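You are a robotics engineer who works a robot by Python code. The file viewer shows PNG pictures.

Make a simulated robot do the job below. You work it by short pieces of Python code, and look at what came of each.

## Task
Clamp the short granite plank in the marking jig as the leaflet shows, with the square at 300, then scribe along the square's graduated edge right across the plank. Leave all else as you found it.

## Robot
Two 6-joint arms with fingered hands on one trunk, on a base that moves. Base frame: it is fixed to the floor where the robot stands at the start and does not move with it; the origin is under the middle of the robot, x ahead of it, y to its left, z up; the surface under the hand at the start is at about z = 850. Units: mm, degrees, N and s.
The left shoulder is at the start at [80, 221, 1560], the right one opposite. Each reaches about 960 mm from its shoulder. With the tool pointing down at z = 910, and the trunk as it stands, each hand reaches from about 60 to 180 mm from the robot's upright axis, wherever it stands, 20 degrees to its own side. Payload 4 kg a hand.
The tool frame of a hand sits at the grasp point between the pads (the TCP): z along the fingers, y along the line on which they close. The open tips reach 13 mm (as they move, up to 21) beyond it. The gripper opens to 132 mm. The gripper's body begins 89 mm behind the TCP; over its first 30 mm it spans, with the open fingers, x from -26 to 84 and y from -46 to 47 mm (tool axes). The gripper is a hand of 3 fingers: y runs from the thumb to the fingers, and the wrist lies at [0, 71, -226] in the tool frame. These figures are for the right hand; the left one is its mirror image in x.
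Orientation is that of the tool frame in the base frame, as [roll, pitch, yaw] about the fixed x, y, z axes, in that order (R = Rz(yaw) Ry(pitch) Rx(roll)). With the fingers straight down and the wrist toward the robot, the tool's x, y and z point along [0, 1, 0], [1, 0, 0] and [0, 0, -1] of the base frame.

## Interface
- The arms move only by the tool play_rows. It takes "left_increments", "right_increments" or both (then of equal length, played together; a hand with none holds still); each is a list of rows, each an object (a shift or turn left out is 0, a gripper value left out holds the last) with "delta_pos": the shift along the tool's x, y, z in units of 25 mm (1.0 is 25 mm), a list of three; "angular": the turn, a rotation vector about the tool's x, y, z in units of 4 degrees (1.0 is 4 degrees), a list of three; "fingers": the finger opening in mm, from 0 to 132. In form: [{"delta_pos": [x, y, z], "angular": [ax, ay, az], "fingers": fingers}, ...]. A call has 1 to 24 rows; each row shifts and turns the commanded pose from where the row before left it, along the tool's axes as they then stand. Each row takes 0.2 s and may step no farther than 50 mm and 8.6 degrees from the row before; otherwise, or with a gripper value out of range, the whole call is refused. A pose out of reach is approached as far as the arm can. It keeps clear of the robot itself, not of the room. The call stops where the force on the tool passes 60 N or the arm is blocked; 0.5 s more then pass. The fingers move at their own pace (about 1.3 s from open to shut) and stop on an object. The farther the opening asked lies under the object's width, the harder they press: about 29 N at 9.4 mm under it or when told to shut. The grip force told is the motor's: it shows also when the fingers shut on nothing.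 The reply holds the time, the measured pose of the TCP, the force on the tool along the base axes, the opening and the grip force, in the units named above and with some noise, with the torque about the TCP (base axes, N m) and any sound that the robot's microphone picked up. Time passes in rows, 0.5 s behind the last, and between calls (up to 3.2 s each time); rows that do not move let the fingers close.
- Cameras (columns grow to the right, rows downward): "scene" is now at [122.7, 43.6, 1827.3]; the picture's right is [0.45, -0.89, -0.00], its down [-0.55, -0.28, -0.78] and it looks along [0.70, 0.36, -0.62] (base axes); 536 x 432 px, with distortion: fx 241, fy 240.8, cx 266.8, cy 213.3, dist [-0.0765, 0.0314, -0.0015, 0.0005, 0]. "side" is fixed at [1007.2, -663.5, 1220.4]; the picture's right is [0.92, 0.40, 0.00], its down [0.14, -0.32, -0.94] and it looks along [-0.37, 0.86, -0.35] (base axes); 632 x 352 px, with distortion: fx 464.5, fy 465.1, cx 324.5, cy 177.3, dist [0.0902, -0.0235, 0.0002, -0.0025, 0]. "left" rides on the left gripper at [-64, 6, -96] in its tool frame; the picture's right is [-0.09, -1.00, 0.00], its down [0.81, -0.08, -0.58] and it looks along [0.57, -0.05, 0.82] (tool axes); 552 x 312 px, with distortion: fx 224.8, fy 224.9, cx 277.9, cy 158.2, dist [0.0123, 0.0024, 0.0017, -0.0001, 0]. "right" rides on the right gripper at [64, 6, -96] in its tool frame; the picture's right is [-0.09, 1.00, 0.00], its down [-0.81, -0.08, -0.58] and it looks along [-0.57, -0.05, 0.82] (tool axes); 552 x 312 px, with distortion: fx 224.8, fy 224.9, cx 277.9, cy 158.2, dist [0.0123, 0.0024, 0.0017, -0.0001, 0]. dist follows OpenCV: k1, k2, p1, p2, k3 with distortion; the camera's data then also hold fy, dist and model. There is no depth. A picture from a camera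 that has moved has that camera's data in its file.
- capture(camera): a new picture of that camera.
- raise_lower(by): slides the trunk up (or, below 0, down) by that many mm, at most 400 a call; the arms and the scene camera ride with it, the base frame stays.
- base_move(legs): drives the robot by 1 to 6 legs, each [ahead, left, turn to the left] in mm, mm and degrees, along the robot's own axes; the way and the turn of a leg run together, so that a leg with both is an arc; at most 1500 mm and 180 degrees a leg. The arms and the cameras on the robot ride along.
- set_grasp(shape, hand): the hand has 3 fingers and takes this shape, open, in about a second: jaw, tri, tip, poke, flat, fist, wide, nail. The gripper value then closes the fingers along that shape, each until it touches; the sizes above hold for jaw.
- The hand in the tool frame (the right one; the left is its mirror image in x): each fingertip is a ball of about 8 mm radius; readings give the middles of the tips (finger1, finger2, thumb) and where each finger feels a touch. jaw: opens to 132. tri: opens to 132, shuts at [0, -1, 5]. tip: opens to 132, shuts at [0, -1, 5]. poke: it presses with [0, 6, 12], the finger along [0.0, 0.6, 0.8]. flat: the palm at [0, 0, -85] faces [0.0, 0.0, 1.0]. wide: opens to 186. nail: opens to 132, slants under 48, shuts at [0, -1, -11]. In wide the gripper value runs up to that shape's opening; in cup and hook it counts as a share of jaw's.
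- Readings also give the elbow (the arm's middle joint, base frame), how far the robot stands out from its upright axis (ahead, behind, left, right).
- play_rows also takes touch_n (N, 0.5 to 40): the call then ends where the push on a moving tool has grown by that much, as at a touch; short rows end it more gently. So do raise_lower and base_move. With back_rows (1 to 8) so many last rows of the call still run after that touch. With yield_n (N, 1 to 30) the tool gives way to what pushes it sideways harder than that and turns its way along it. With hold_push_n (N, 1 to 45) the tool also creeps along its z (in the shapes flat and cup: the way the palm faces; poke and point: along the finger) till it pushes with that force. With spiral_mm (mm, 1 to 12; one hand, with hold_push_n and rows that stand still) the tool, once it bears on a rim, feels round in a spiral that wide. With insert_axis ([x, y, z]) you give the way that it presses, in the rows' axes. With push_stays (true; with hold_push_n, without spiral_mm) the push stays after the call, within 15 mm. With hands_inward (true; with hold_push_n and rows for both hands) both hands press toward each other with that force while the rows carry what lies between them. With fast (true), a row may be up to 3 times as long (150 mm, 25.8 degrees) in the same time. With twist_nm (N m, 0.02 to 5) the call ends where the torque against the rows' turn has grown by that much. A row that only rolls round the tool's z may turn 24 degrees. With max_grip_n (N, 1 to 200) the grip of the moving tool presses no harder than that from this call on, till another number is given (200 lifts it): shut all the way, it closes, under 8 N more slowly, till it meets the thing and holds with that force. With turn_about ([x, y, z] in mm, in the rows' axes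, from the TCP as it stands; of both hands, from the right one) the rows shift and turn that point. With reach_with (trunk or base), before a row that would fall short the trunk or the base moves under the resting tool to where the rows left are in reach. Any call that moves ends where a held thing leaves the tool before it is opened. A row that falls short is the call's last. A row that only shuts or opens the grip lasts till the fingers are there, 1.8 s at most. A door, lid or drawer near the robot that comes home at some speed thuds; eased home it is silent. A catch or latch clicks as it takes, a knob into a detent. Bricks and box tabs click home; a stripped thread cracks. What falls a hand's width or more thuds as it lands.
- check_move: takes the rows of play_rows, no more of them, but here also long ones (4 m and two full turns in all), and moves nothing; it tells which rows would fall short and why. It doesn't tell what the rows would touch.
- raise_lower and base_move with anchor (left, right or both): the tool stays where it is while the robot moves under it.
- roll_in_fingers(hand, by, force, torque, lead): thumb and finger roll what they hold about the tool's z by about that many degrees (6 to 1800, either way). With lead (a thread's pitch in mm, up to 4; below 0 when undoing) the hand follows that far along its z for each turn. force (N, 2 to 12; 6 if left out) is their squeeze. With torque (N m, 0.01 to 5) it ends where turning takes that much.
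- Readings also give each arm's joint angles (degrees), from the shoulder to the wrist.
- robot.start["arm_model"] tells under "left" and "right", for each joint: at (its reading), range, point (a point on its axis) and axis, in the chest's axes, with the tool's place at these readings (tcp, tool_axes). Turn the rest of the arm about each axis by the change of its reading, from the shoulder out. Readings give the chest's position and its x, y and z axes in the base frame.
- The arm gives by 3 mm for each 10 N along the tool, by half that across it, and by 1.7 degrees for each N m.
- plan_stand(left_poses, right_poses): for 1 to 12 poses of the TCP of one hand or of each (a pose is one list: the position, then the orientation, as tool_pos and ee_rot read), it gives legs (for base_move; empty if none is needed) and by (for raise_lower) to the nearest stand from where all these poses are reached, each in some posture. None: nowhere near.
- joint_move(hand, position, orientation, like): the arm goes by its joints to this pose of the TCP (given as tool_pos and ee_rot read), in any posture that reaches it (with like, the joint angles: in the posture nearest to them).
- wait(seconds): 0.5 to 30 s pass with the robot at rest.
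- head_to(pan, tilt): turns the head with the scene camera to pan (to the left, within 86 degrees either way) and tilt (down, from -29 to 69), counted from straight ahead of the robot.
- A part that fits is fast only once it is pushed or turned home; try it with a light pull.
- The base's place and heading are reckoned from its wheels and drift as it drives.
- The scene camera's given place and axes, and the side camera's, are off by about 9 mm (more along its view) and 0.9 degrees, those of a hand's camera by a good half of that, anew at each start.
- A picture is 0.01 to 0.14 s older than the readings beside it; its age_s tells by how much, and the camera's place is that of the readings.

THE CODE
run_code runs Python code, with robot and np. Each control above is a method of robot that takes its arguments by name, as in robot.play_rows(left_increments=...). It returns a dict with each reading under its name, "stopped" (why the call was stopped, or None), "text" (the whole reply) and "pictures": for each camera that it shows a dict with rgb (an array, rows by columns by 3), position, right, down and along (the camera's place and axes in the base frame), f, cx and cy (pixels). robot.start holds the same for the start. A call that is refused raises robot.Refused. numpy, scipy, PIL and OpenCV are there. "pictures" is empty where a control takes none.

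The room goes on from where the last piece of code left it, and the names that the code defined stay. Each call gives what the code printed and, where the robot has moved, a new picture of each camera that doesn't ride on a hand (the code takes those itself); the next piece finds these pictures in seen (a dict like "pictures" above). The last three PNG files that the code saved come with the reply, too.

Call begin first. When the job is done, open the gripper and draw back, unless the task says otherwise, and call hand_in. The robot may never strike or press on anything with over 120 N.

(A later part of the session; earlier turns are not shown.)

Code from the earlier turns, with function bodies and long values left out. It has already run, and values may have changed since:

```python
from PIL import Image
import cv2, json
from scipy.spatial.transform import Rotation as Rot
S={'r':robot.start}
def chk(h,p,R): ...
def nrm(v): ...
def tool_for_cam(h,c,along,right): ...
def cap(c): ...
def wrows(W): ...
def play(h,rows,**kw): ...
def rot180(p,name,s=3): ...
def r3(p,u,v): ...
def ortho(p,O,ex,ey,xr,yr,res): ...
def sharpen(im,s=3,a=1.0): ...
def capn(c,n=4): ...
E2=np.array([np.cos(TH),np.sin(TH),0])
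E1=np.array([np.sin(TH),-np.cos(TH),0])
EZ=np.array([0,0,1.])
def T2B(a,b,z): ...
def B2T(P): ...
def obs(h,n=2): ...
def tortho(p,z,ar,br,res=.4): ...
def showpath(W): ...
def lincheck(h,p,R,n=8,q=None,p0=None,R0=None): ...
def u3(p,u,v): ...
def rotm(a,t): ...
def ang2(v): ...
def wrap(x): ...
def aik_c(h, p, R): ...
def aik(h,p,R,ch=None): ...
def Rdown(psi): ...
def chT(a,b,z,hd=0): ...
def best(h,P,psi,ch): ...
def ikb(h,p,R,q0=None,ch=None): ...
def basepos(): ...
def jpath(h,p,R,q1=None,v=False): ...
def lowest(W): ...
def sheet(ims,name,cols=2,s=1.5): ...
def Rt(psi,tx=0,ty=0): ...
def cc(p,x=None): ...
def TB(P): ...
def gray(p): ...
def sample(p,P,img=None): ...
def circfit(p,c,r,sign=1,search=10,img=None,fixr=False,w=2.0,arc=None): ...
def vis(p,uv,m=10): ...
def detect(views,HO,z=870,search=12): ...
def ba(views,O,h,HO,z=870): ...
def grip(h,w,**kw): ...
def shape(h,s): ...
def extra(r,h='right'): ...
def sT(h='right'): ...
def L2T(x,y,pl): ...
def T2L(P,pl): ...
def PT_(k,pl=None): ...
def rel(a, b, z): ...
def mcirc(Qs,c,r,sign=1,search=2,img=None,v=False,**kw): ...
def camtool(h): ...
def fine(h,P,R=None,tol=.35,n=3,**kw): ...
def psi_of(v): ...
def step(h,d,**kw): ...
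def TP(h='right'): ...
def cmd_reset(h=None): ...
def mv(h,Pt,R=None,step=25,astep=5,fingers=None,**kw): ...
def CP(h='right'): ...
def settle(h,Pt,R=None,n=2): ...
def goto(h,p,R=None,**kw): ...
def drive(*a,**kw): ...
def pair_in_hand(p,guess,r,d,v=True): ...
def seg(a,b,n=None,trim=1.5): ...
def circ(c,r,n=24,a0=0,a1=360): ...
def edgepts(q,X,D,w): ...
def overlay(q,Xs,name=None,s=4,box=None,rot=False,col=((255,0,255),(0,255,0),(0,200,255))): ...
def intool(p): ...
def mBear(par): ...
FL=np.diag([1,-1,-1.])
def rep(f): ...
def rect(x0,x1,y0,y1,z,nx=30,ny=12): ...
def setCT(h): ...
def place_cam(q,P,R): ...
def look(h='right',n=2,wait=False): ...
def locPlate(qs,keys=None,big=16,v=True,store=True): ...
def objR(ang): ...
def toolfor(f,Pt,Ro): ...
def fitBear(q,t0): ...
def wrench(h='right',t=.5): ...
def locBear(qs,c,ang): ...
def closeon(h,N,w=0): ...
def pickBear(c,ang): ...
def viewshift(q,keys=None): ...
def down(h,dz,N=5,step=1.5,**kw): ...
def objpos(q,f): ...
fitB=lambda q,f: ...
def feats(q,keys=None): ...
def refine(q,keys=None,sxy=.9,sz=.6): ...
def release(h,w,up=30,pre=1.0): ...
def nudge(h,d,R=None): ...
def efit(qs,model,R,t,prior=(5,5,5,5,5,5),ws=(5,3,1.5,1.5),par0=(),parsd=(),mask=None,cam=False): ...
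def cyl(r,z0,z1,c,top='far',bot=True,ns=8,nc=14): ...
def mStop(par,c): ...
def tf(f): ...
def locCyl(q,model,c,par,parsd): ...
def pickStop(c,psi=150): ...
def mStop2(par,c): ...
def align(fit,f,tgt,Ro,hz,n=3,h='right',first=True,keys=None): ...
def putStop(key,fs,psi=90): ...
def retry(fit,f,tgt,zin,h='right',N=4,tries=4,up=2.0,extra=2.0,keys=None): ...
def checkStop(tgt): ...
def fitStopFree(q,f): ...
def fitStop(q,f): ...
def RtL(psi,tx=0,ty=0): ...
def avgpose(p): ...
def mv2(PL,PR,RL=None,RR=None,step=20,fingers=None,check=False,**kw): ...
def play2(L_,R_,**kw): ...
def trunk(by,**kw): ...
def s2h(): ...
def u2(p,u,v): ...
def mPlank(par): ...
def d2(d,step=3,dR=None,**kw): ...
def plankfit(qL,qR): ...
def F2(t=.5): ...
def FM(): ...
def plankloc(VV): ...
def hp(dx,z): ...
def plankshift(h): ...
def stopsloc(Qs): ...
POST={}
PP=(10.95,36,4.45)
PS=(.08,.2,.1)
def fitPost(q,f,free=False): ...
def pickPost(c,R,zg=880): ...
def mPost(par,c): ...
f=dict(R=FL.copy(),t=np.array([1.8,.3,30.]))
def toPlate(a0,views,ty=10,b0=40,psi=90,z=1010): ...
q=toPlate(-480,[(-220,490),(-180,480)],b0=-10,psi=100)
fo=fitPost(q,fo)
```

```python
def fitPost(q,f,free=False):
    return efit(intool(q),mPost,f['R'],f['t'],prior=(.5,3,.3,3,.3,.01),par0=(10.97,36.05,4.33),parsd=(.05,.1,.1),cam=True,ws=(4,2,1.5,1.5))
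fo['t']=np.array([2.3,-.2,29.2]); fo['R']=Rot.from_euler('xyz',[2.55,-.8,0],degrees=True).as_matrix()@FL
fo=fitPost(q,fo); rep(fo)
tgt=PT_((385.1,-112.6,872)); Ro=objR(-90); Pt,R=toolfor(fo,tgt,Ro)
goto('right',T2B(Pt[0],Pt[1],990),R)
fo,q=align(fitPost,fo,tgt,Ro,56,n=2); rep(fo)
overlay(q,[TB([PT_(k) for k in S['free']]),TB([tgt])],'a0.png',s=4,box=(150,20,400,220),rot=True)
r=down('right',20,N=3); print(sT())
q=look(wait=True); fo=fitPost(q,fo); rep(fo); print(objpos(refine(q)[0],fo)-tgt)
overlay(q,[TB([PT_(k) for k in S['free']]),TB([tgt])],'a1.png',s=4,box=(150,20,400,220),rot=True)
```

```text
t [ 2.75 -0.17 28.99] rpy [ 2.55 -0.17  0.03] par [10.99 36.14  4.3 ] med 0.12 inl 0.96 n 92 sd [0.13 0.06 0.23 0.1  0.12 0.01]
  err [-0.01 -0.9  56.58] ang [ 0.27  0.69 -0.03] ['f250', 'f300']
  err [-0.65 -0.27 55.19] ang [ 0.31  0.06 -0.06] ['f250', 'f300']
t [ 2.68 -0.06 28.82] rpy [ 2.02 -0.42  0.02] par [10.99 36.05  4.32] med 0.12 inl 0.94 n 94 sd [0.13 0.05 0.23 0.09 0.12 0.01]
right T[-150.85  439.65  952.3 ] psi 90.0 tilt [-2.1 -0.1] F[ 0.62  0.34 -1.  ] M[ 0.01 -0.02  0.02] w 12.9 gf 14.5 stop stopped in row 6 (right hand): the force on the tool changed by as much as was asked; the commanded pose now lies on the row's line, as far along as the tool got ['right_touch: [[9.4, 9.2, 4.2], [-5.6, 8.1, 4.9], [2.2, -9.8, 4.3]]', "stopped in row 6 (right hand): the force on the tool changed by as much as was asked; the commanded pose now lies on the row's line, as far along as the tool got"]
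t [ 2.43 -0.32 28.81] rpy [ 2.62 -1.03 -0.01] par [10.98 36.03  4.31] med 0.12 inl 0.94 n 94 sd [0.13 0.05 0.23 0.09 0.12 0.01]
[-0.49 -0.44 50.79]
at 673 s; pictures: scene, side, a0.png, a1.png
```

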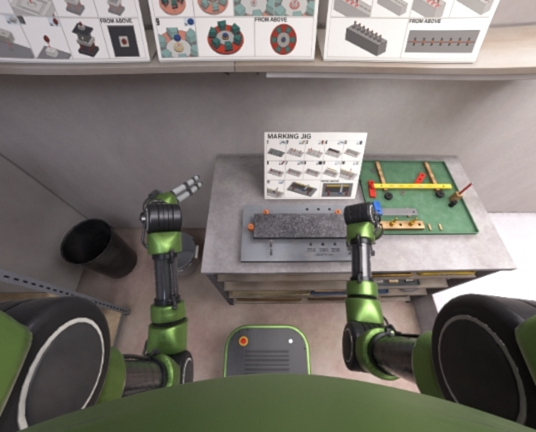

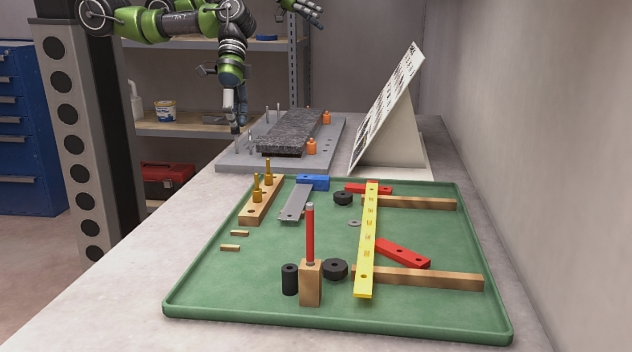

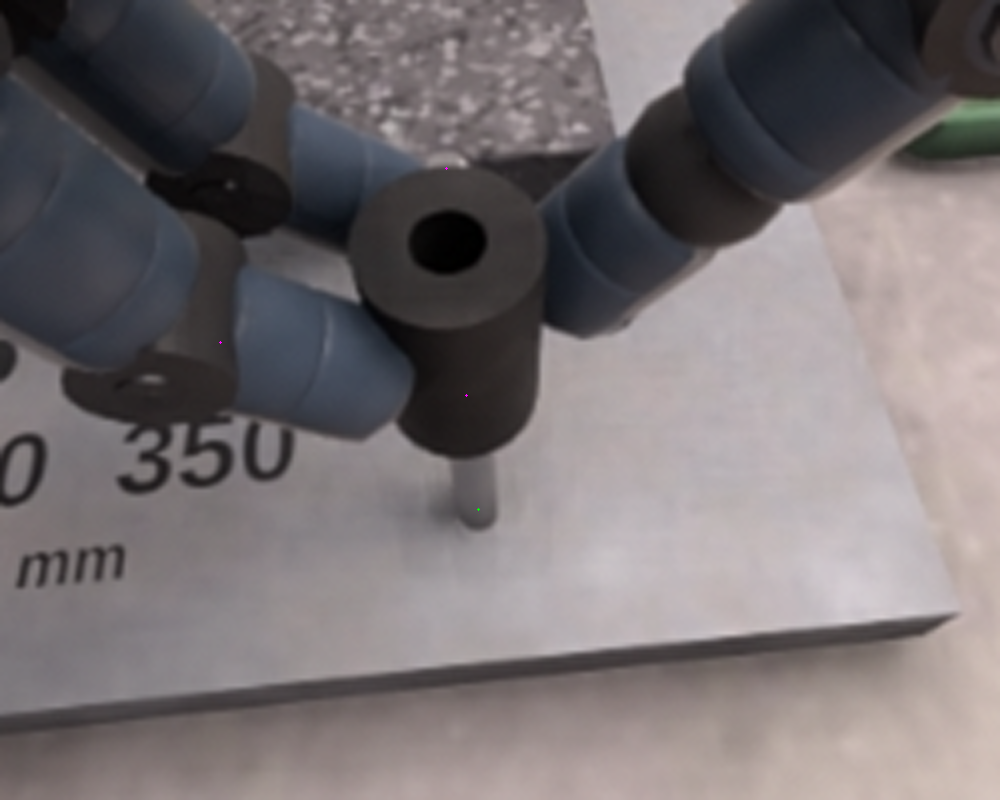

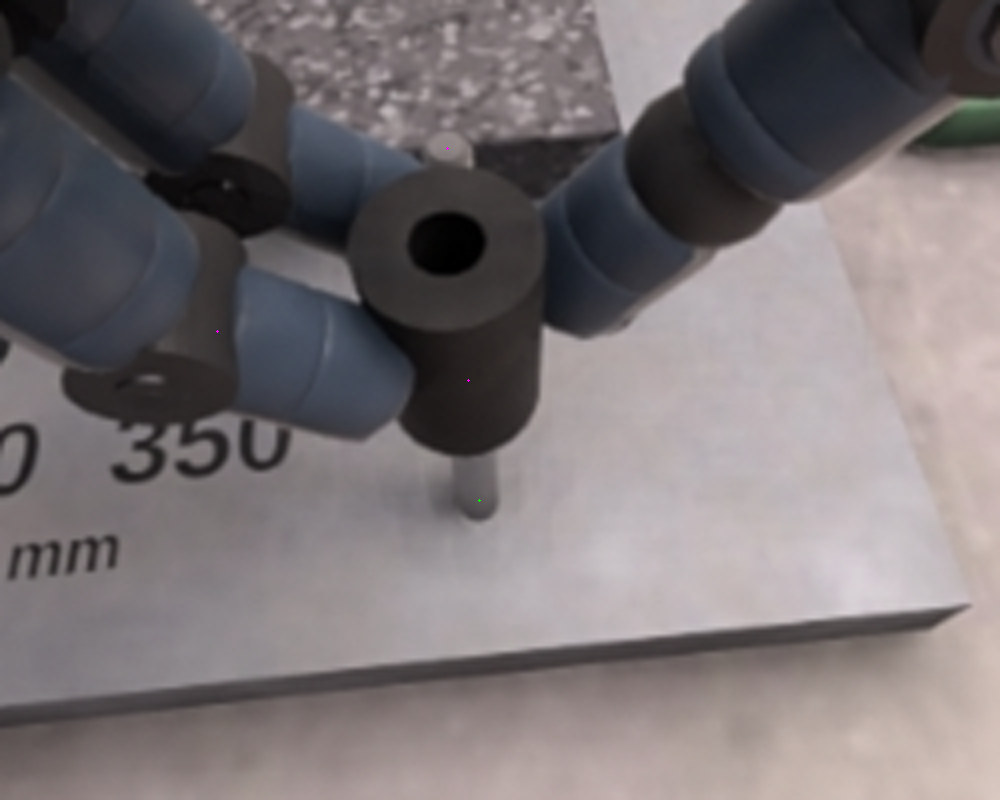

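```python
def peg(fit,f,tgt,ztop,h='right',N=3,tries=5,keys=None,depth=8,bias=(0,0)):
    """get started on a pin whose top is at height ztop above the seated pose; returns when it is deeper than that"""
    for i in range(tries):
        q=look(h); f=fit(q,f); q,ks=refine(q,keys); e=objpos(q,f)-tgt; print('  at',e,ks,'F',B2T(S['r'][h+'_force']))
        if e[2]<ztop-4: return f,q,e
        nudge(h,(-e[0]+bias[0],-e[1]+bias[1],max(0,ztop+1.5-e[2])))
        q=look(h); f=fit(q,f); q,ks=refine(q,keys); e2=objpos(q,f)-tgt; e2[:2]-=bias; print('  now',e2)
        if np.linalg.norm(e2[:2])>1.0: nudge(h,(-e2[0]*.6,-e2[1]*.6,0))
        r=down(h,e2[2]-ztop+depth,N=N,step=1)
    q=look(h); f=fit(q,f); q,ks=refine(q,keys); e=objpos(q,f)-tgt; print('  end',e); return f,q,e
fo,q,e=peg(fitPost,fo,tgt,51,tries=3,depth=12); print(sT()); rep(fo)
```

```text
at [-0.49 -0.41 50.85] ['f250', 'f300', 'sR'] F [0.13 0.8  0.1 ]
  now [-0.84 -1.06 52.09]
  at [-0.29  0.08 40.28] ['f250', 'f300', 'sR'] F [-0.01 -0.73 -0.2 ]
right T[-150.79  441.61  941.5 ] psi 90.0 tilt [-2.1 -0.1] F[-0.01 -0.73 -0.2 ] M[-0.    0.02  0.01] w 13.4 gf 14.2 stop None ['right_touch: [[10.3, 9.3, 4.4], [-6.0, 6.3, 3.7], [1.2, -10.1, 2.9]]']
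t [ 3.44 -0.29 28.51] rpy [2.5  0.72 0.07] par [10.96 36.15  4.27] med 0.12 inl 0.88 n 93 sd [0.13 0.05 0.23 0.09 0.13 0.01]
at 678 s; pictures: scene, side
```

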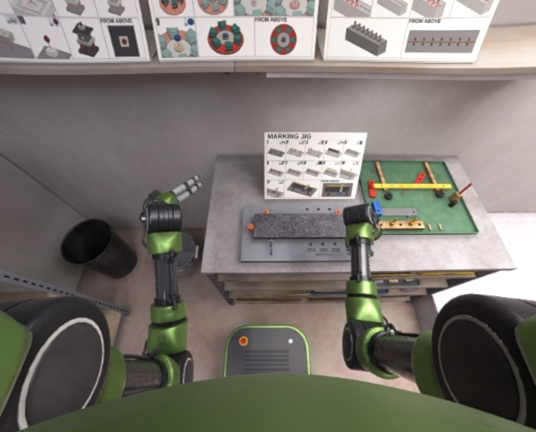

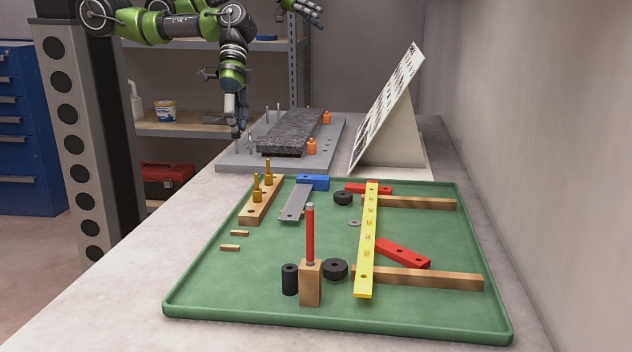

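```python
r=down('right',42,N=6,step=2); print(sT())
q=look(wait=True); fo=fitPost(q,fo); e=objpos(refine(q)[0],fo)-tgt; print(e)
if e[2]<3:
    release('right',40,up=60,pre=0); q=look(); rot180(q,'a0.png',2)
```

```text
right T[-150.74  441.07  900.7 ] psi 90.0 tilt [-2.1 -0.1] F[-0.2  -2.44  3.3 ] M[-0.01  0.    0.  ] w 14.0 gf 15.4 stop None ['right_touch: [[9.3, 9.8, 4.3], [-5.2, 6.2, 3.0], [2.1, -9.9, 2.1]]']
[-0.5   0.38 -0.43]
at 688 s; pictures: scene, side, a0.png
```

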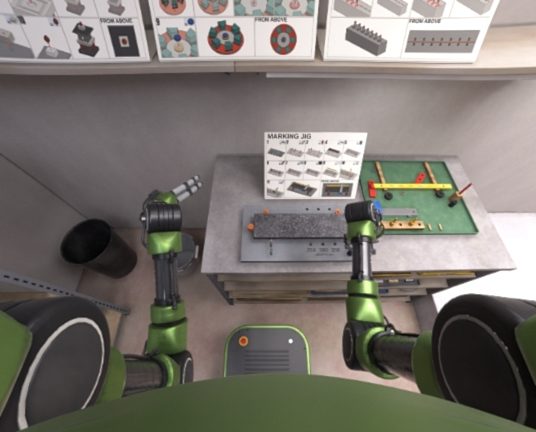

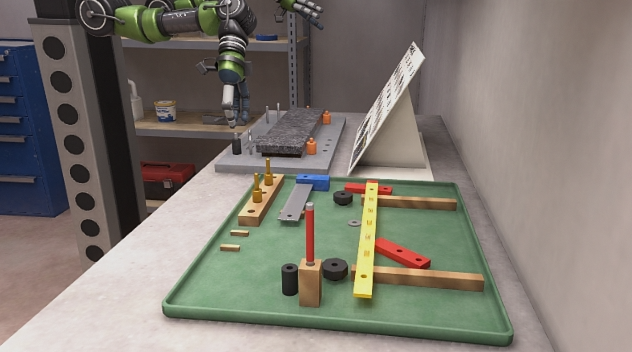

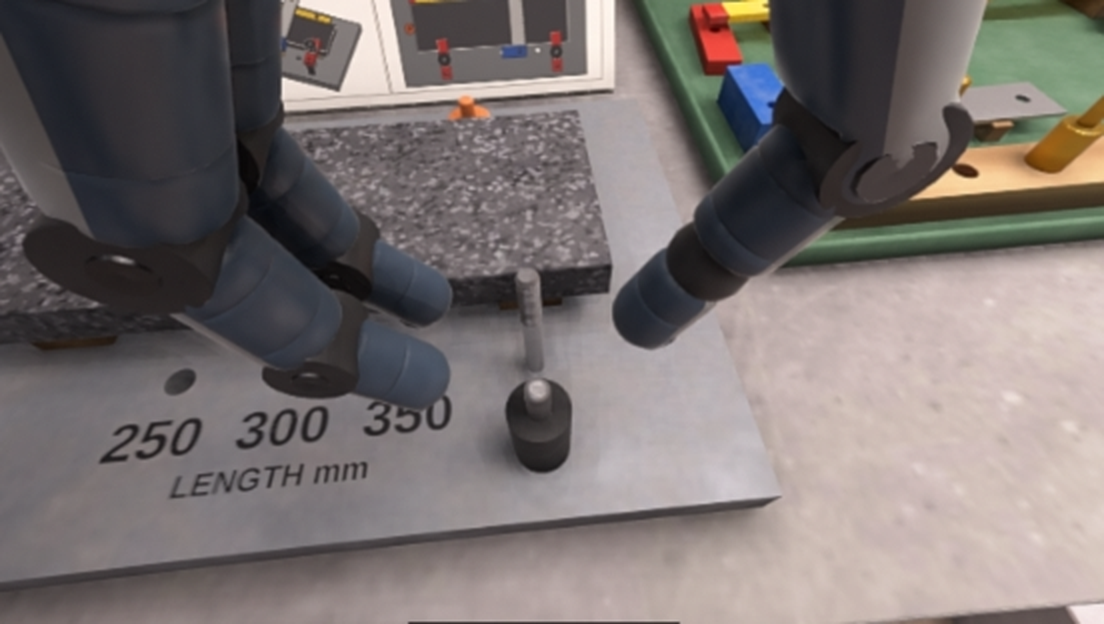

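```python
mv('right',(CP()[0],500,1010)); goto('right',rel(320,530,1020),Rdown(100)); drive(40,40)
R2=Rt(90,0,-16); c=tf(POST['post2'])
goto('right',T2B(c[0],c[1]-50,985),R2); q=look(wait=True)
c1=circfit(q,(c[0],c[1],892),4.4,search=9)[0]; f=locCyl(q,mPost,(c1[0],c1[1],856),PP,PS); c=tf(f)
mv('right',(c[0],c[1]-25,945),R2); q=look(wait=True); f=locCyl(q,mPost,(c[0],c[1],856),PP,PS); c=tf(f)
def grid(q,z,ar,br,res=.2,st=10):
    im=tortho(q,z,ar,br,res).copy()
    for a in np.arange(np.ceil(ar[0]/st)*st,ar[1],st):
        x=int((a-ar[0])/res); cv2.line(im,(x,0),(x,8),(255,0,0),1); cv2.putText(im,str(int(a)),(x-12,20),0,.35,(255,0,255),1)
    for b in np.arange(np.ceil(br[0]/st)*st,br[1],st):
        y=int((br[1]-b)/res); cv2.line(im,(0,y),(8,y),(255,0,0),1); cv2.putText(im,str(int(b)),(10,y+4),0,.35,(255,0,255),1)
        for a in np.arange(np.ceil(ar[0]/st)*st,ar[1],st): cv2.circle(im,(int((a-ar[0])/res),y),1,(255,0,255),-1)
    return im
Image.fromarray(grid(q,912,(350,450),(630,740))).save('a0.png'); rot180(q,'a1.png',2)
```

```text
base [37.9 36.5  0.2] None []
cyl [388.16 673.4  855.87] [10.88 35.89  4.25] 0.12 0.97
cyl [388.25 673.77 855.95] [10.96 35.96  4.29] 0.12 0.96
at 697 s; pictures: scene, side, a0.png, a1.png
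```

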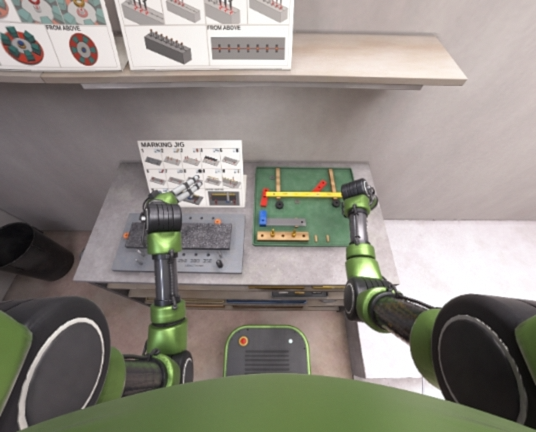

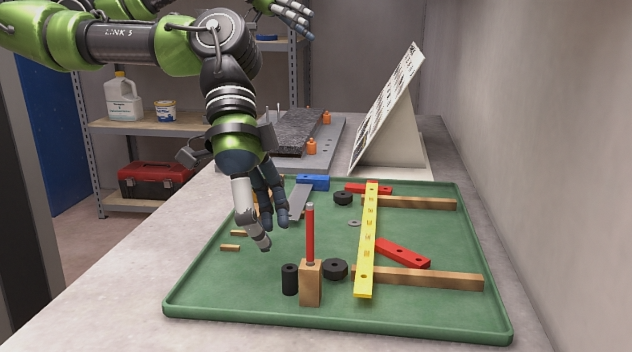

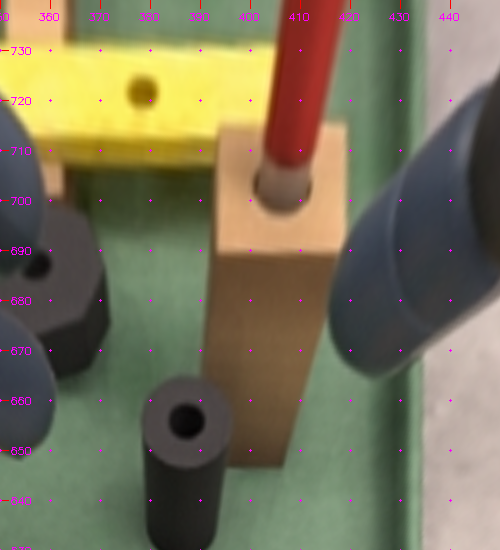

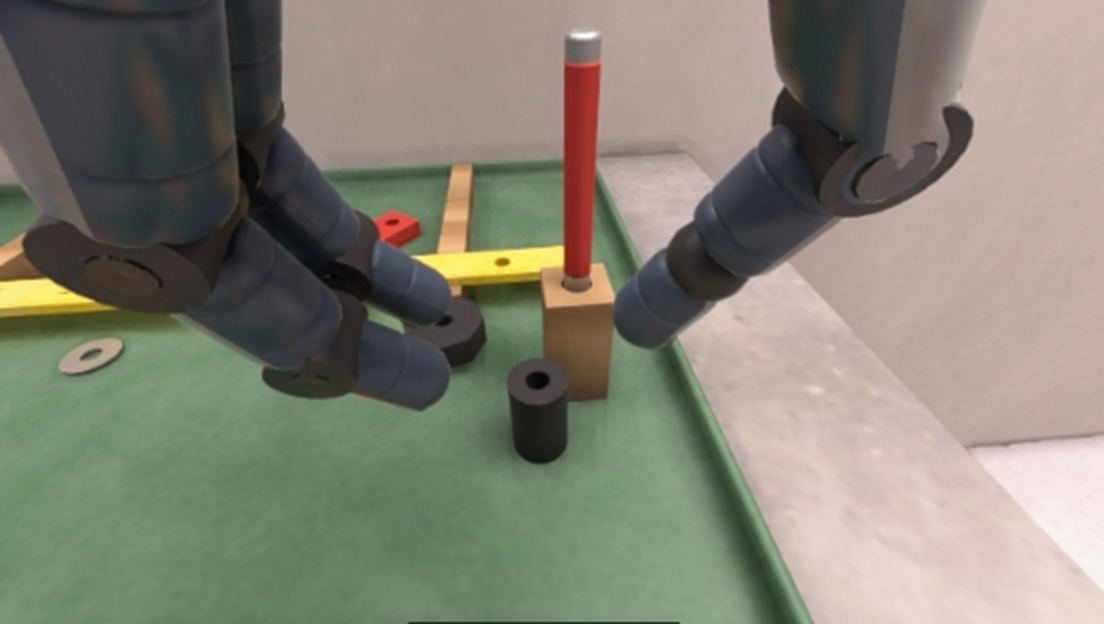

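```python
def pickPost(c,R,zg=880):
    grip('right',38); zt=B2T(R[:,2])
    P=np.array([c[0],c[1],zg])-zt*4.5; mv('right',P+[0,-4,32],R); q=look(wait=True); c=(c+tf(locCyl(q,mPost,(c[0],c[1],856),PP,PS)))/2
    P=np.array([c[0],c[1],zg])-zt*4.5
    mv('right',P+[0,-1,15],R,step=4,touch_n=3); r=mv('right',P,step=3,touch_n=3); print(sT())
    if r['stopped']: raise Exception('touch')
    grip('right',28); closeon('right',15); print(S['r']['right_fingertips'])
    q=look(); f=dict(R=q['tR'].T@objR(-90),t=q['tR'].T@(T2B(c[0],c[1],856)-q['tp']))
    f=efit(intool(q),mPost,f['R'],f['t'],prior=(2,3,1,3,1,.01),par0=PP,parsd=PS,cam=True,ws=(7,4,2,1.5,1.5)); rep(f)
    down('right',-10,N=0,step=4); nudge('right',(0,-30,30)); q=look(); f=fitPost(q,f); rep(f); return f,q
fo,q=pickPost(c,R2); overlay(intool(q),fo['X'],'a0.png',s=5,box=(200,60,370,210),rot=True)
```

```text
cyl [387.23 672.97 856.03] [10.98 36.07  4.3 ] 0.11 0.95
right T[386.82 672.11 883.9 ] psi 90.1 tilt [-0.3 15.7] F[-0.31 -0.33 -0.2 ] M[-0.04  0.01 -0.02] w 38.5 gf 0.0 stop None []
right T[386.92 672.09 883.8 ] psi 90.1 tilt [-0.3 15.6] F[ 0.02 -0.08 -0.12] M[ 0.03 -0.03  0.02] w 14.5 gf 14.9 stop None ['right_touch: [[7.7, 9.4, 4.4], [-6.8, 8.3, 3.8], [0.5, -7.8, 3.2]]']
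[[11.7, 13.8, 5.2], [-12.5, 12.4, 4.2], [0.1, -14.1, 3.3]]
t [ 5.19  1.14 26.21] rpy [ 3.05 12.6   0.01] par [11.   36.07  4.36] med 0.11 inl 0.95 n 92 sd [0.35 0.06 0.39 0.1  0.19 0.01]
t [ 5.16  1.23 26.12] rpy [ 2.51 12.27 -0.01] par [10.98 36.07  4.31] med 0.11 inl 0.96 n 89 sd [0.17 0.06 0.19 0.1  0.14 0.01]
at 708 s; pictures: scene, side, a0.png
```

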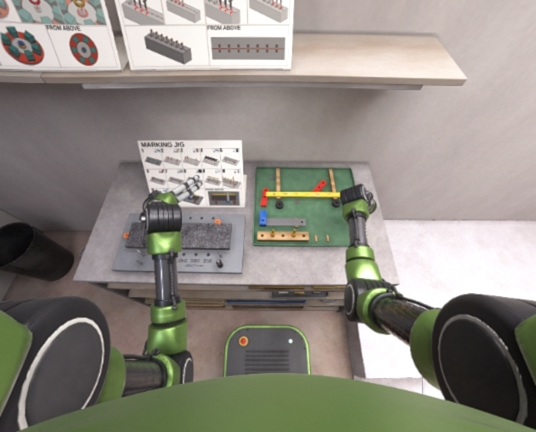

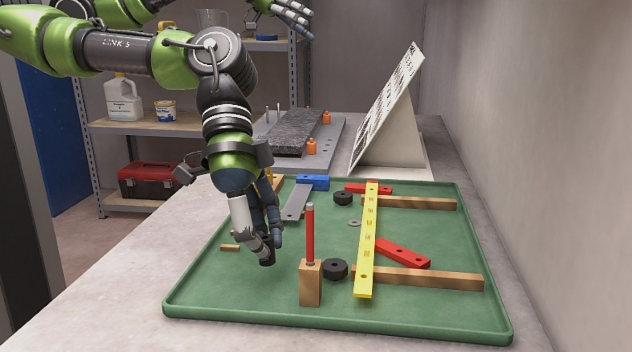

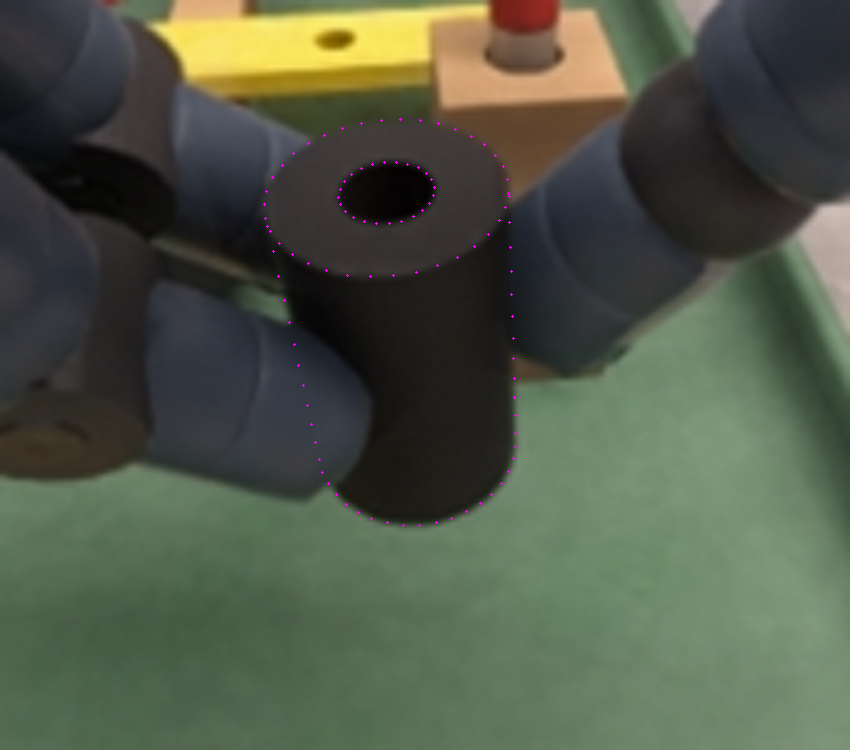

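```python
mv('right',(350,580,1000))
q=toPlate(-770,[(-370,490),(-430,480)],b0=-10,psi=90,ty=5); fo=fitPost(q,fo); rep(fo)
tgt=PT_((70,-112.6,872)); Ro=objR(-90); Pt,R=toolfor(fo,tgt,Ro)
goto('right',T2B(Pt[0],Pt[1],990),R)
fo,q=align(fitPost,fo,tgt,Ro,56,n=2); rep(fo)
overlay(q,[TB([PT_(k) for k in S['free']]),TB([tgt])],'a0.png',s=3,box=(100,0,450,240),rot=True)
r=down('right',16,N=3,step=1); print(sT())
fo,q,e=peg(fitPost,fo,tgt,51,tries=3,depth=12); print(sT()); rep(fo)
```

```text
base [-736.9   -7.     0.5] None []
 view 0 ['b250', 'f250', 'f300', 'f350', 'qL'] mean [ 0.62 -0.14] sd [0.23 0.11]
 view 1 ['f250', 'f300', 'f350', 'sL', 'qL'] mean [-0.54  0.15] sd [0.15 0.26]
plate [-540.64  556.1    -0.06] change [-5.29  3.97  0.21]
t [ 4.79  1.19 26.11] rpy [ 2.16 11.66 -0.03] par [10.98 36.03  4.34] med 0.12 inl 0.95 n 87 sd [0.17 0.07 0.19 0.12 0.15 0.01]
!! ['heard: thud']
  err [-0.95 -2.15 57.85] ang [-0.46  1.44 -0.03] ['f250', 'f300']
  err [-1.3   0.75 55.78] ang [ 0.4   0.1  -0.09] ['f250', 'f300']
t [ 4.09  2.66 26.17] rpy [ 0.64 11.54 -0.03] par [11.02 36.02  4.15] med 0.65 inl 0.39 n 49 sd [0.26 0.12 0.21 0.23 0.23 0.01]
right T[-468.61  441.47  937.6 ] psi 90.3 tilt [-0.74 11.32] F[ 0.26 -0.18  0.1 ] M[-0.02 -0.02 -0.01] w 0.0 gf 15.2 stop None []
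  at [-3.58  1.62 39.47] ['f250', 'f300', 'sL'] F [ 0.26 -0.18  0.1 ]
right T[-468.61  441.47  937.6 ] psi 90.3 tilt [-0.74 11.32] F[ 0.26 -0.18  0.1 ] M[-0.02 -0.02 -0.01] w 0.0 gf 15.2 stop None []
t [ 3.19  5.43 25.91] rpy [-3.96 11.62 -0.04] par [10.99 36.1   4.29] med 0.52 inl 0.47 n 53 sd [0.23 0.08 0.21 0.17 0.22 0.01]
at 726 s; pictures: scene, side, a0.png
```

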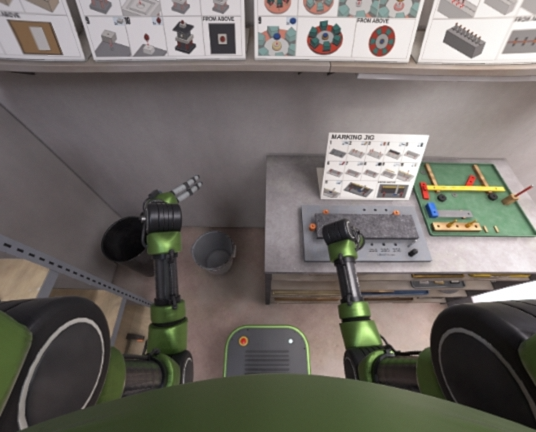

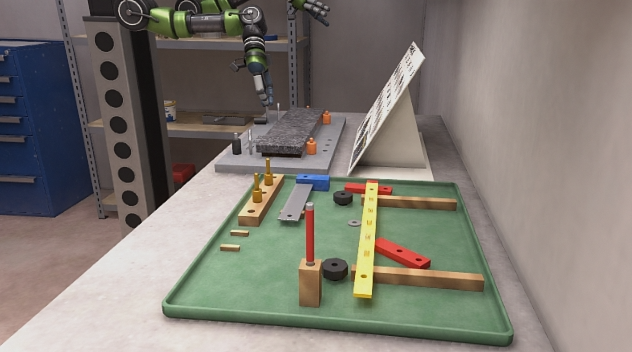

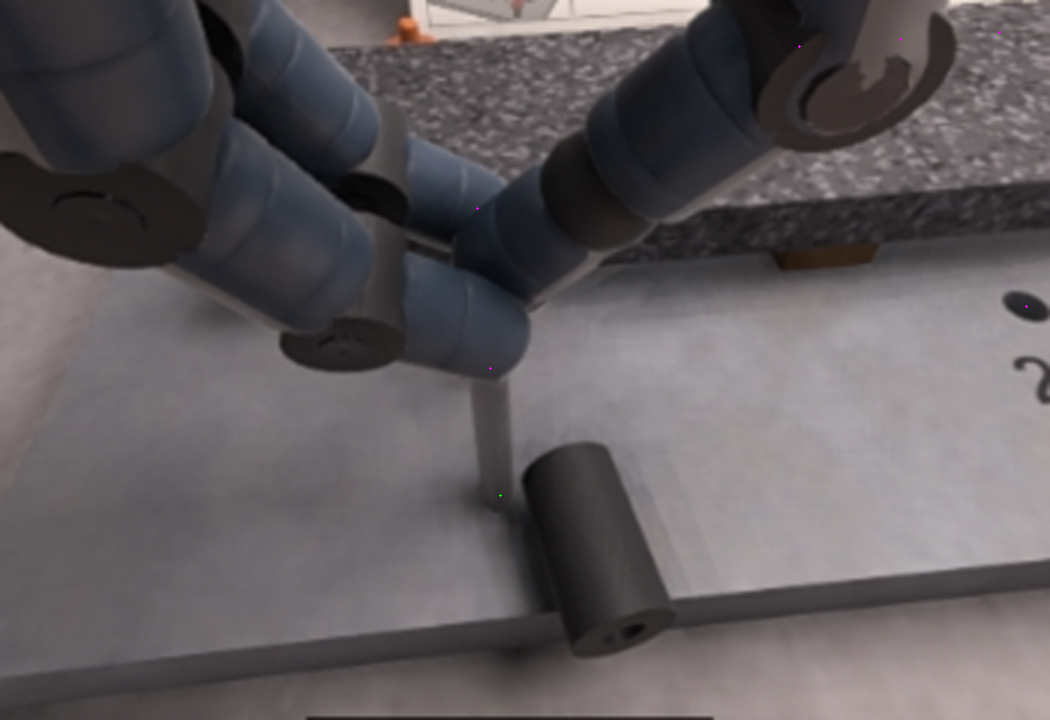

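```python
down('right',-40,N=0,step=8); grip('right',70)
goto('right',T2B(-455,450,975),Rt(90,0,5)); q1=look(wait=True)
goto('right',T2B(-425,420,965),Rt(120,0,0)); q2=look(wait=True)
rot180(q1,'a0.png',2); rot180(q2,'a1.png',2)
Image.fromarray(grid(q1,883,(-520,-410),(380,490),res=.15)).save('a2.png')
```

```text
at 732 s; pictures: scene, side, a0.png, a1.png, a2.png
```

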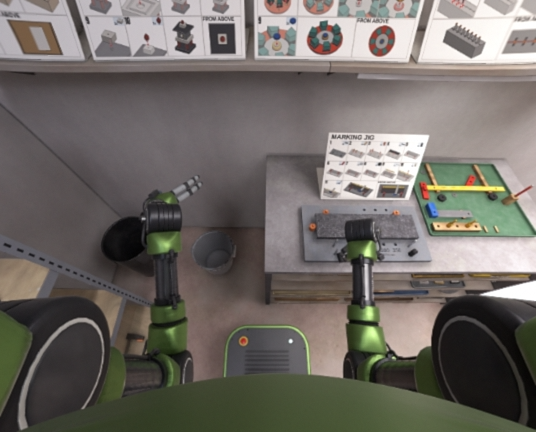

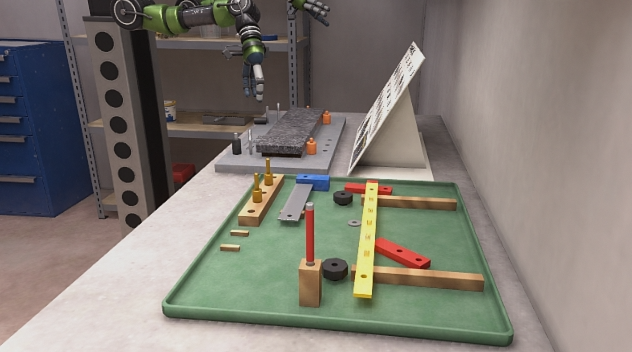

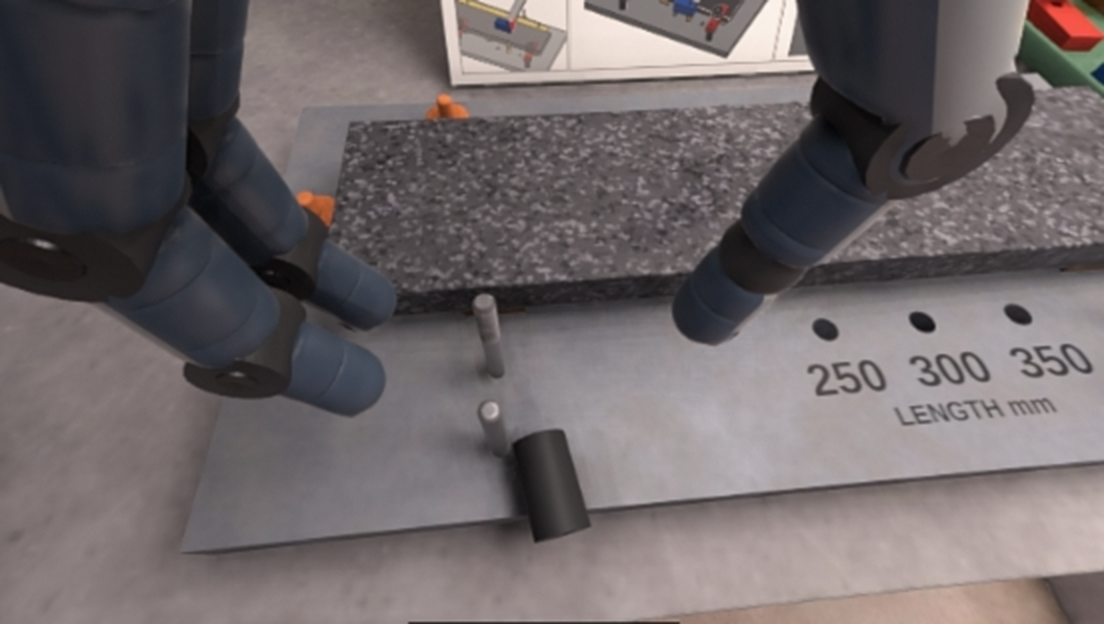

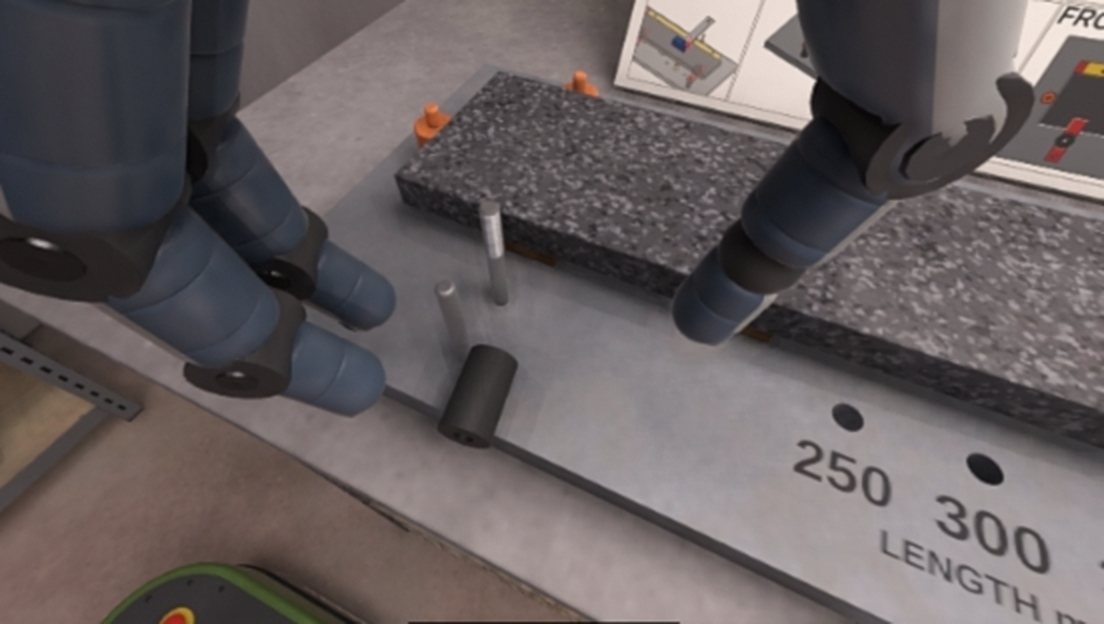

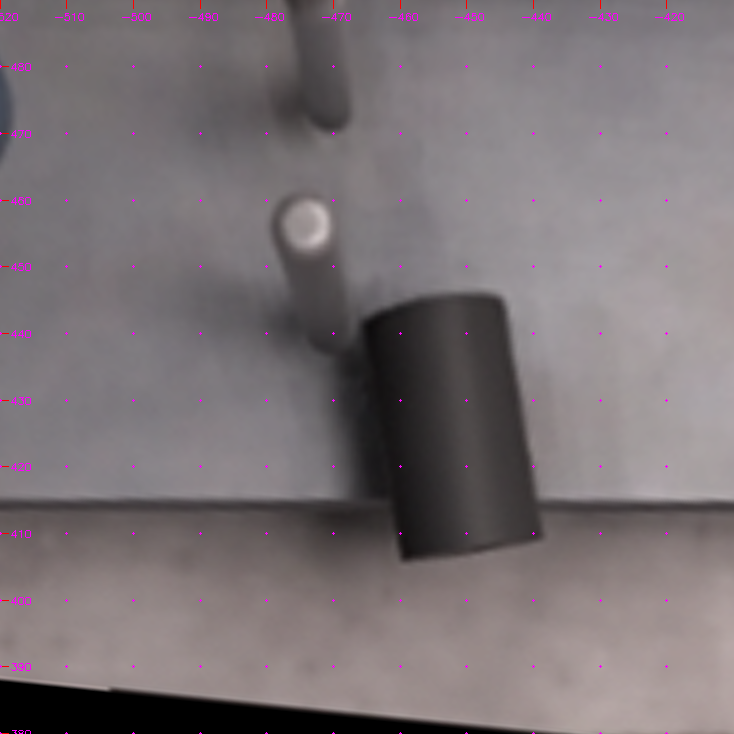

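```python
def Rh(psi,pitch): return Rdown(psi)@Rot.from_euler('y',pitch,degrees=True).as_matrix()
print(B2T(Rh(-90,90)[:,2]),B2T(Rh(-90,90)[:,0]))
for a0,b0,z0 in [(-500,-100,1560),(-500,-150,1480),(-550,-150,1450),(-450,-150,1450),(-500,-200,1420)]:
    ch=chT(a0,b0,z0); s=''
    for P,R in [((-452,425,887),Rdown(-81)),((-452,425,980),Rdown(-81)),((-460,425,980),Rh(-90,45)),((-470,440,980),Rh(-90,90)),((-470,440,900),Rh(-90,90)),((-470,440,900),Rh(-90,80))]:
        o=[(np.round(q).astype(int).tolist(),round(m)) for q,m in aik('right',T2B(*P),R,ch) if q[5]<0]; s+=f'\n   {o}'
    print(a0,b0,z0,s)
```

```text
[-0.  1. -0.] [-0.  0.  1.]
-500 -100 1560 
   [([-13, 16, 0, 63, 41, -80, 86], 35)]
   [([-13, 14, 0, 82, 40, -92, 97], 23)]
   [([-21, -11, 0, 99, 38, -42, 76], 36)]
   [([-27, -7, 0, 67, 154, -33, -68], 10)]
   [([-27, 8, 0, 29, 163, -54, -80], 1)]
   [([-26, -1, 0, 52, 154, -34, -64], 10)]
-500 -150 1480 
   [([-11, 23, 0, 67, 40, -89, 92], 26)]
   [([-11, 23, 0, 82, 41, -100, 102], 15)]
   [([-18, -4, 0, 106, 33, -54, 83], 29)]
   [([-22, -7, 0, 82, 129, -23, -41], 35)]
   [([-22, 0, 0, 60, 148, -35, -63], 16)]
   [([-22, -4, 0, 71, 127, -23, -35], 37)]
-550 -150 1450 
   [([-6, 21, 0, 75, 40, -97, 92], 18)]
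   [([-6, 23, 0, 88, 42, -108, 101], 7)]
   [([-10, -5, 0, 112, 37, -63, 79], 23)]
   [([-14, -11, 0, 91, 109, -28, -21], 44)]
   [([-14, -6, 0, 72, 129, -35, -45], 35)]
   [([-13, -8, 0, 81, 106, -28, -15], 54)]
-450 -150 1450 
   [([-17, 24, 0, 70, 40, -88, 99], 27)]
   [([-17, 26, 0, 83, 40, -100, 108], 15)]
   [([-25, 0, 0, 107, 25, -55, 94], 28)]
   [([-30, -5, 0, 86, 134, -13, -45], 30)]
   [([-30, 0, 0, 65, 158, -26, -70], 6)]
   [([-30, -3, 0, 76, 131, -14, -37], 33)]
-500 -200 1420 
   [([-10, 31, 0, 64, 40, -93, 94], 22)]
   [([-10, 33, 0, 77, 41, -104, 104], 11)]
   [([-16, 5, 0, 106, 32, -63, 87], 29)]
   [([-19, -3, 0, 88, 102, -21, -12], 47)]
   [([-19, 2, 0, 69, 131, -28, -44], 33)]
   [([-19, 0, 0, 79, 99, -21, -6], 56)]
at 732 s; pictures: none, as the robot has not moved
```

```python
mv('right',(CP()[0],CP()[1],1020)); goto('right',rel(300,520,1040),Rdown(95)); goto('right',rel(200,560,1080),Rt(0,40,0)); goto('right',rel(120,560,1060),Rt(-85,0,10))
drive(-550,-140); trunk(-50)
goto('right',T2B(-440,440,990),Rt(-85,0,15)); q1=look(wait=True); trunk(-30)
goto('right',T2B(-452,425,955),Rt(-81,0,0)); q2=look(wait=True)
locPlate([q1,q2]); sheet([q1,q2],'a0.png',2,1.5)
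Image.fromarray(grid(q2,883,(-510,-400),(380,490),res=.15)).save('a2.png')
```

```text
base [-546.2 -143.     0. ] None []
trunk 1509.3 None []
trunk 1477.0 None []
 view 0 ['f250', 'f300', 'sL', 'qL'] mean [-0.1   0.19] sd [0.09 0.16]
 view 1 ['f250', 'sL'] mean [ 0.2  -0.46] sd [0.03 0.03]
plate [-536.63  555.46   -0.16] change [ 4.02 -0.64 -0.1 ]
at 751 s; pictures: scene, side, a0.png, a2.png
```

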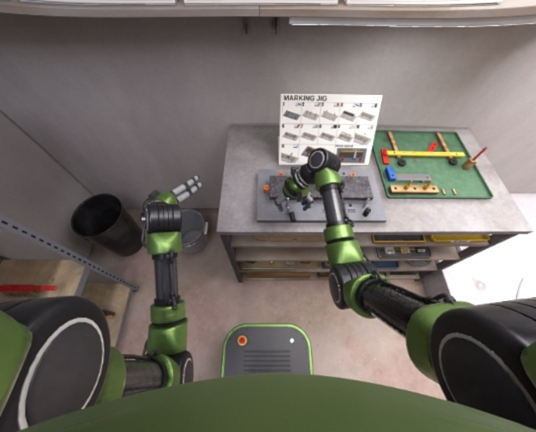

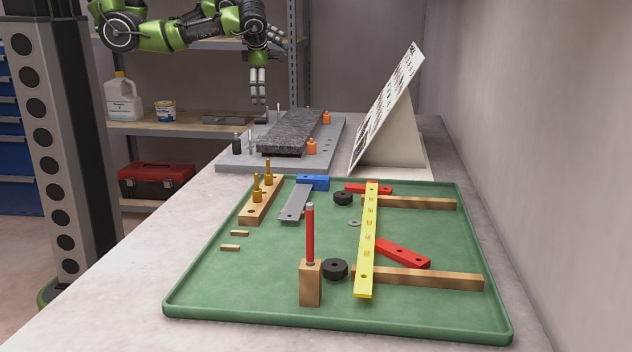

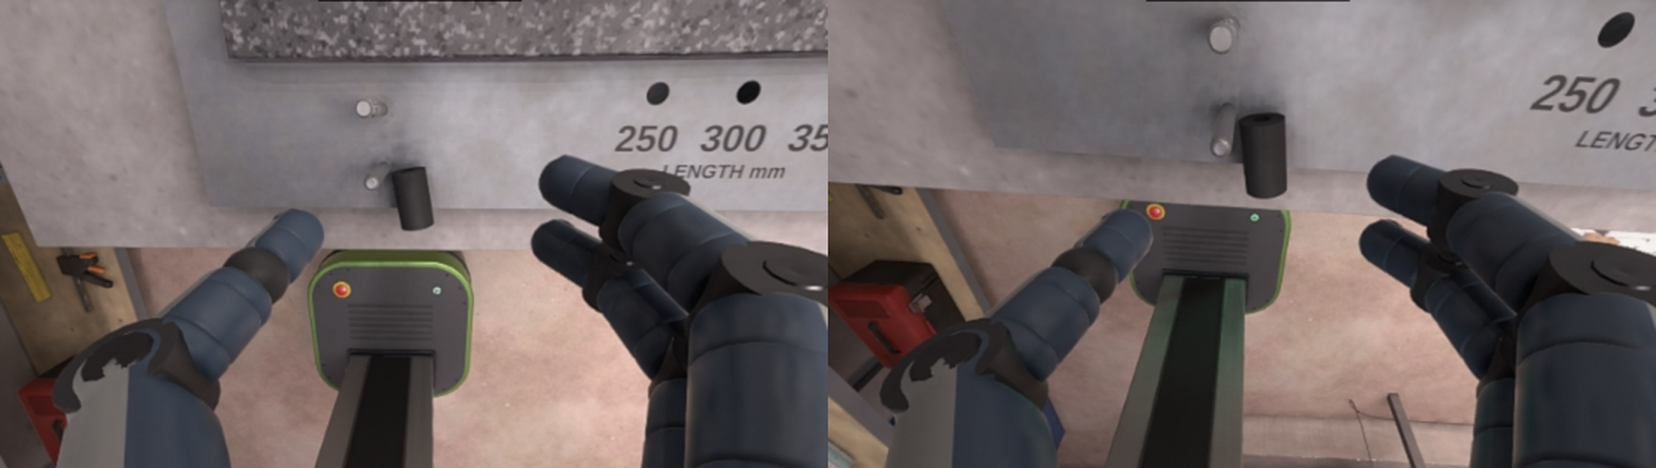

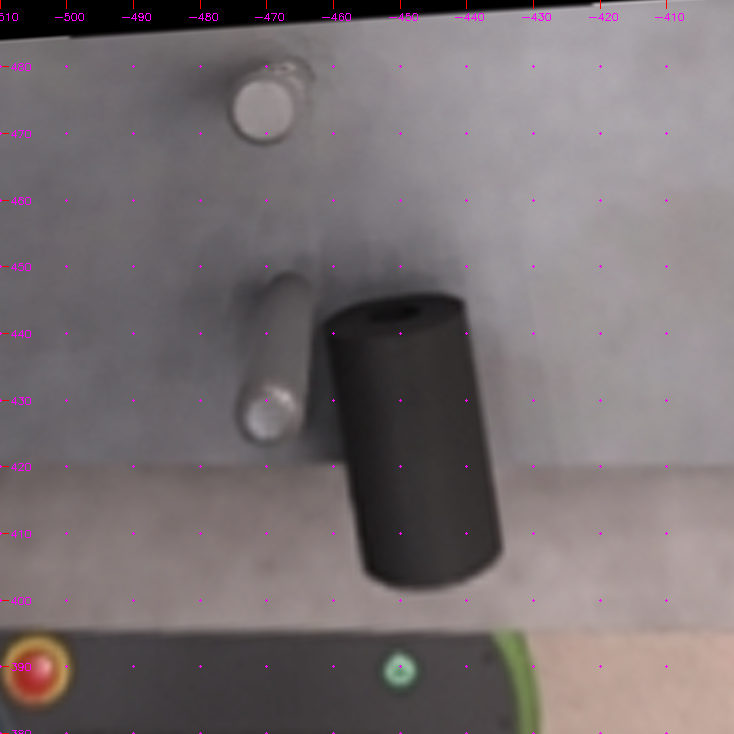

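```python
def lyR(psi):
    z=np.cos(np.radians(psi))*E2-np.sin(np.radians(psi))*E1; x=EZ; return np.array([x,np.cross(z,x),z]).T
def mPostS(par,c):
    E=cyl(par[0],0,par[1],c,'far',True,ns=14,nc=14); return E
f=efit([q1,q2],mPostS,lyR(9),T2B(-445,407.5,883),prior=(.3,3,3,4,.2,.01),par0=(10.97,36.05),parsd=(.05,.1),cam=True)
cen=B2T(f['t']+f['R'][:,2]*18); psi=psi_of(B2T(f['R'][:,2])); print(cen,psi,f['med'],f['inl'],'pin',PT_('qL'))
R=Rdown(psi-90); grip('right',40)
P=cen+[0,0,4.5]-B2T(f['R'][:,2])*.8
mv('right',P+[0,0,55],R); mv('right',P+[0,0,30],R,step=3,touch_n=3); print(sT())
q=look(wait=True)
f2=efit(q,mPostS,f['R'],f['t'],prior=(.3,3,3,4,.2,.01),par0=(10.97,36.05),parsd=(.05,.1),cam=True); print(B2T(f2['t']+f2['R'][:,2]*18)); overlay(q,f2['X'],'a0.png',s=2,box=(0,0,552,312))
```

```text
[-447.96  424.65  881.95] 9.20350476666461 0.13307488237572118 0.9553571428571429 pin [-466.94  442.67  923.  ]
right T[-447.51  424.69  917.6 ] psi -80.9 tilt [0.08 0.11] F[-0.51  0.05 -0.1 ] M[-0.01 -0.02  0.01] w 39.7 gf 0.1 stop None []
[-448.27  423.93  881.66]
at 756 s; pictures: scene, side, a0.png
```

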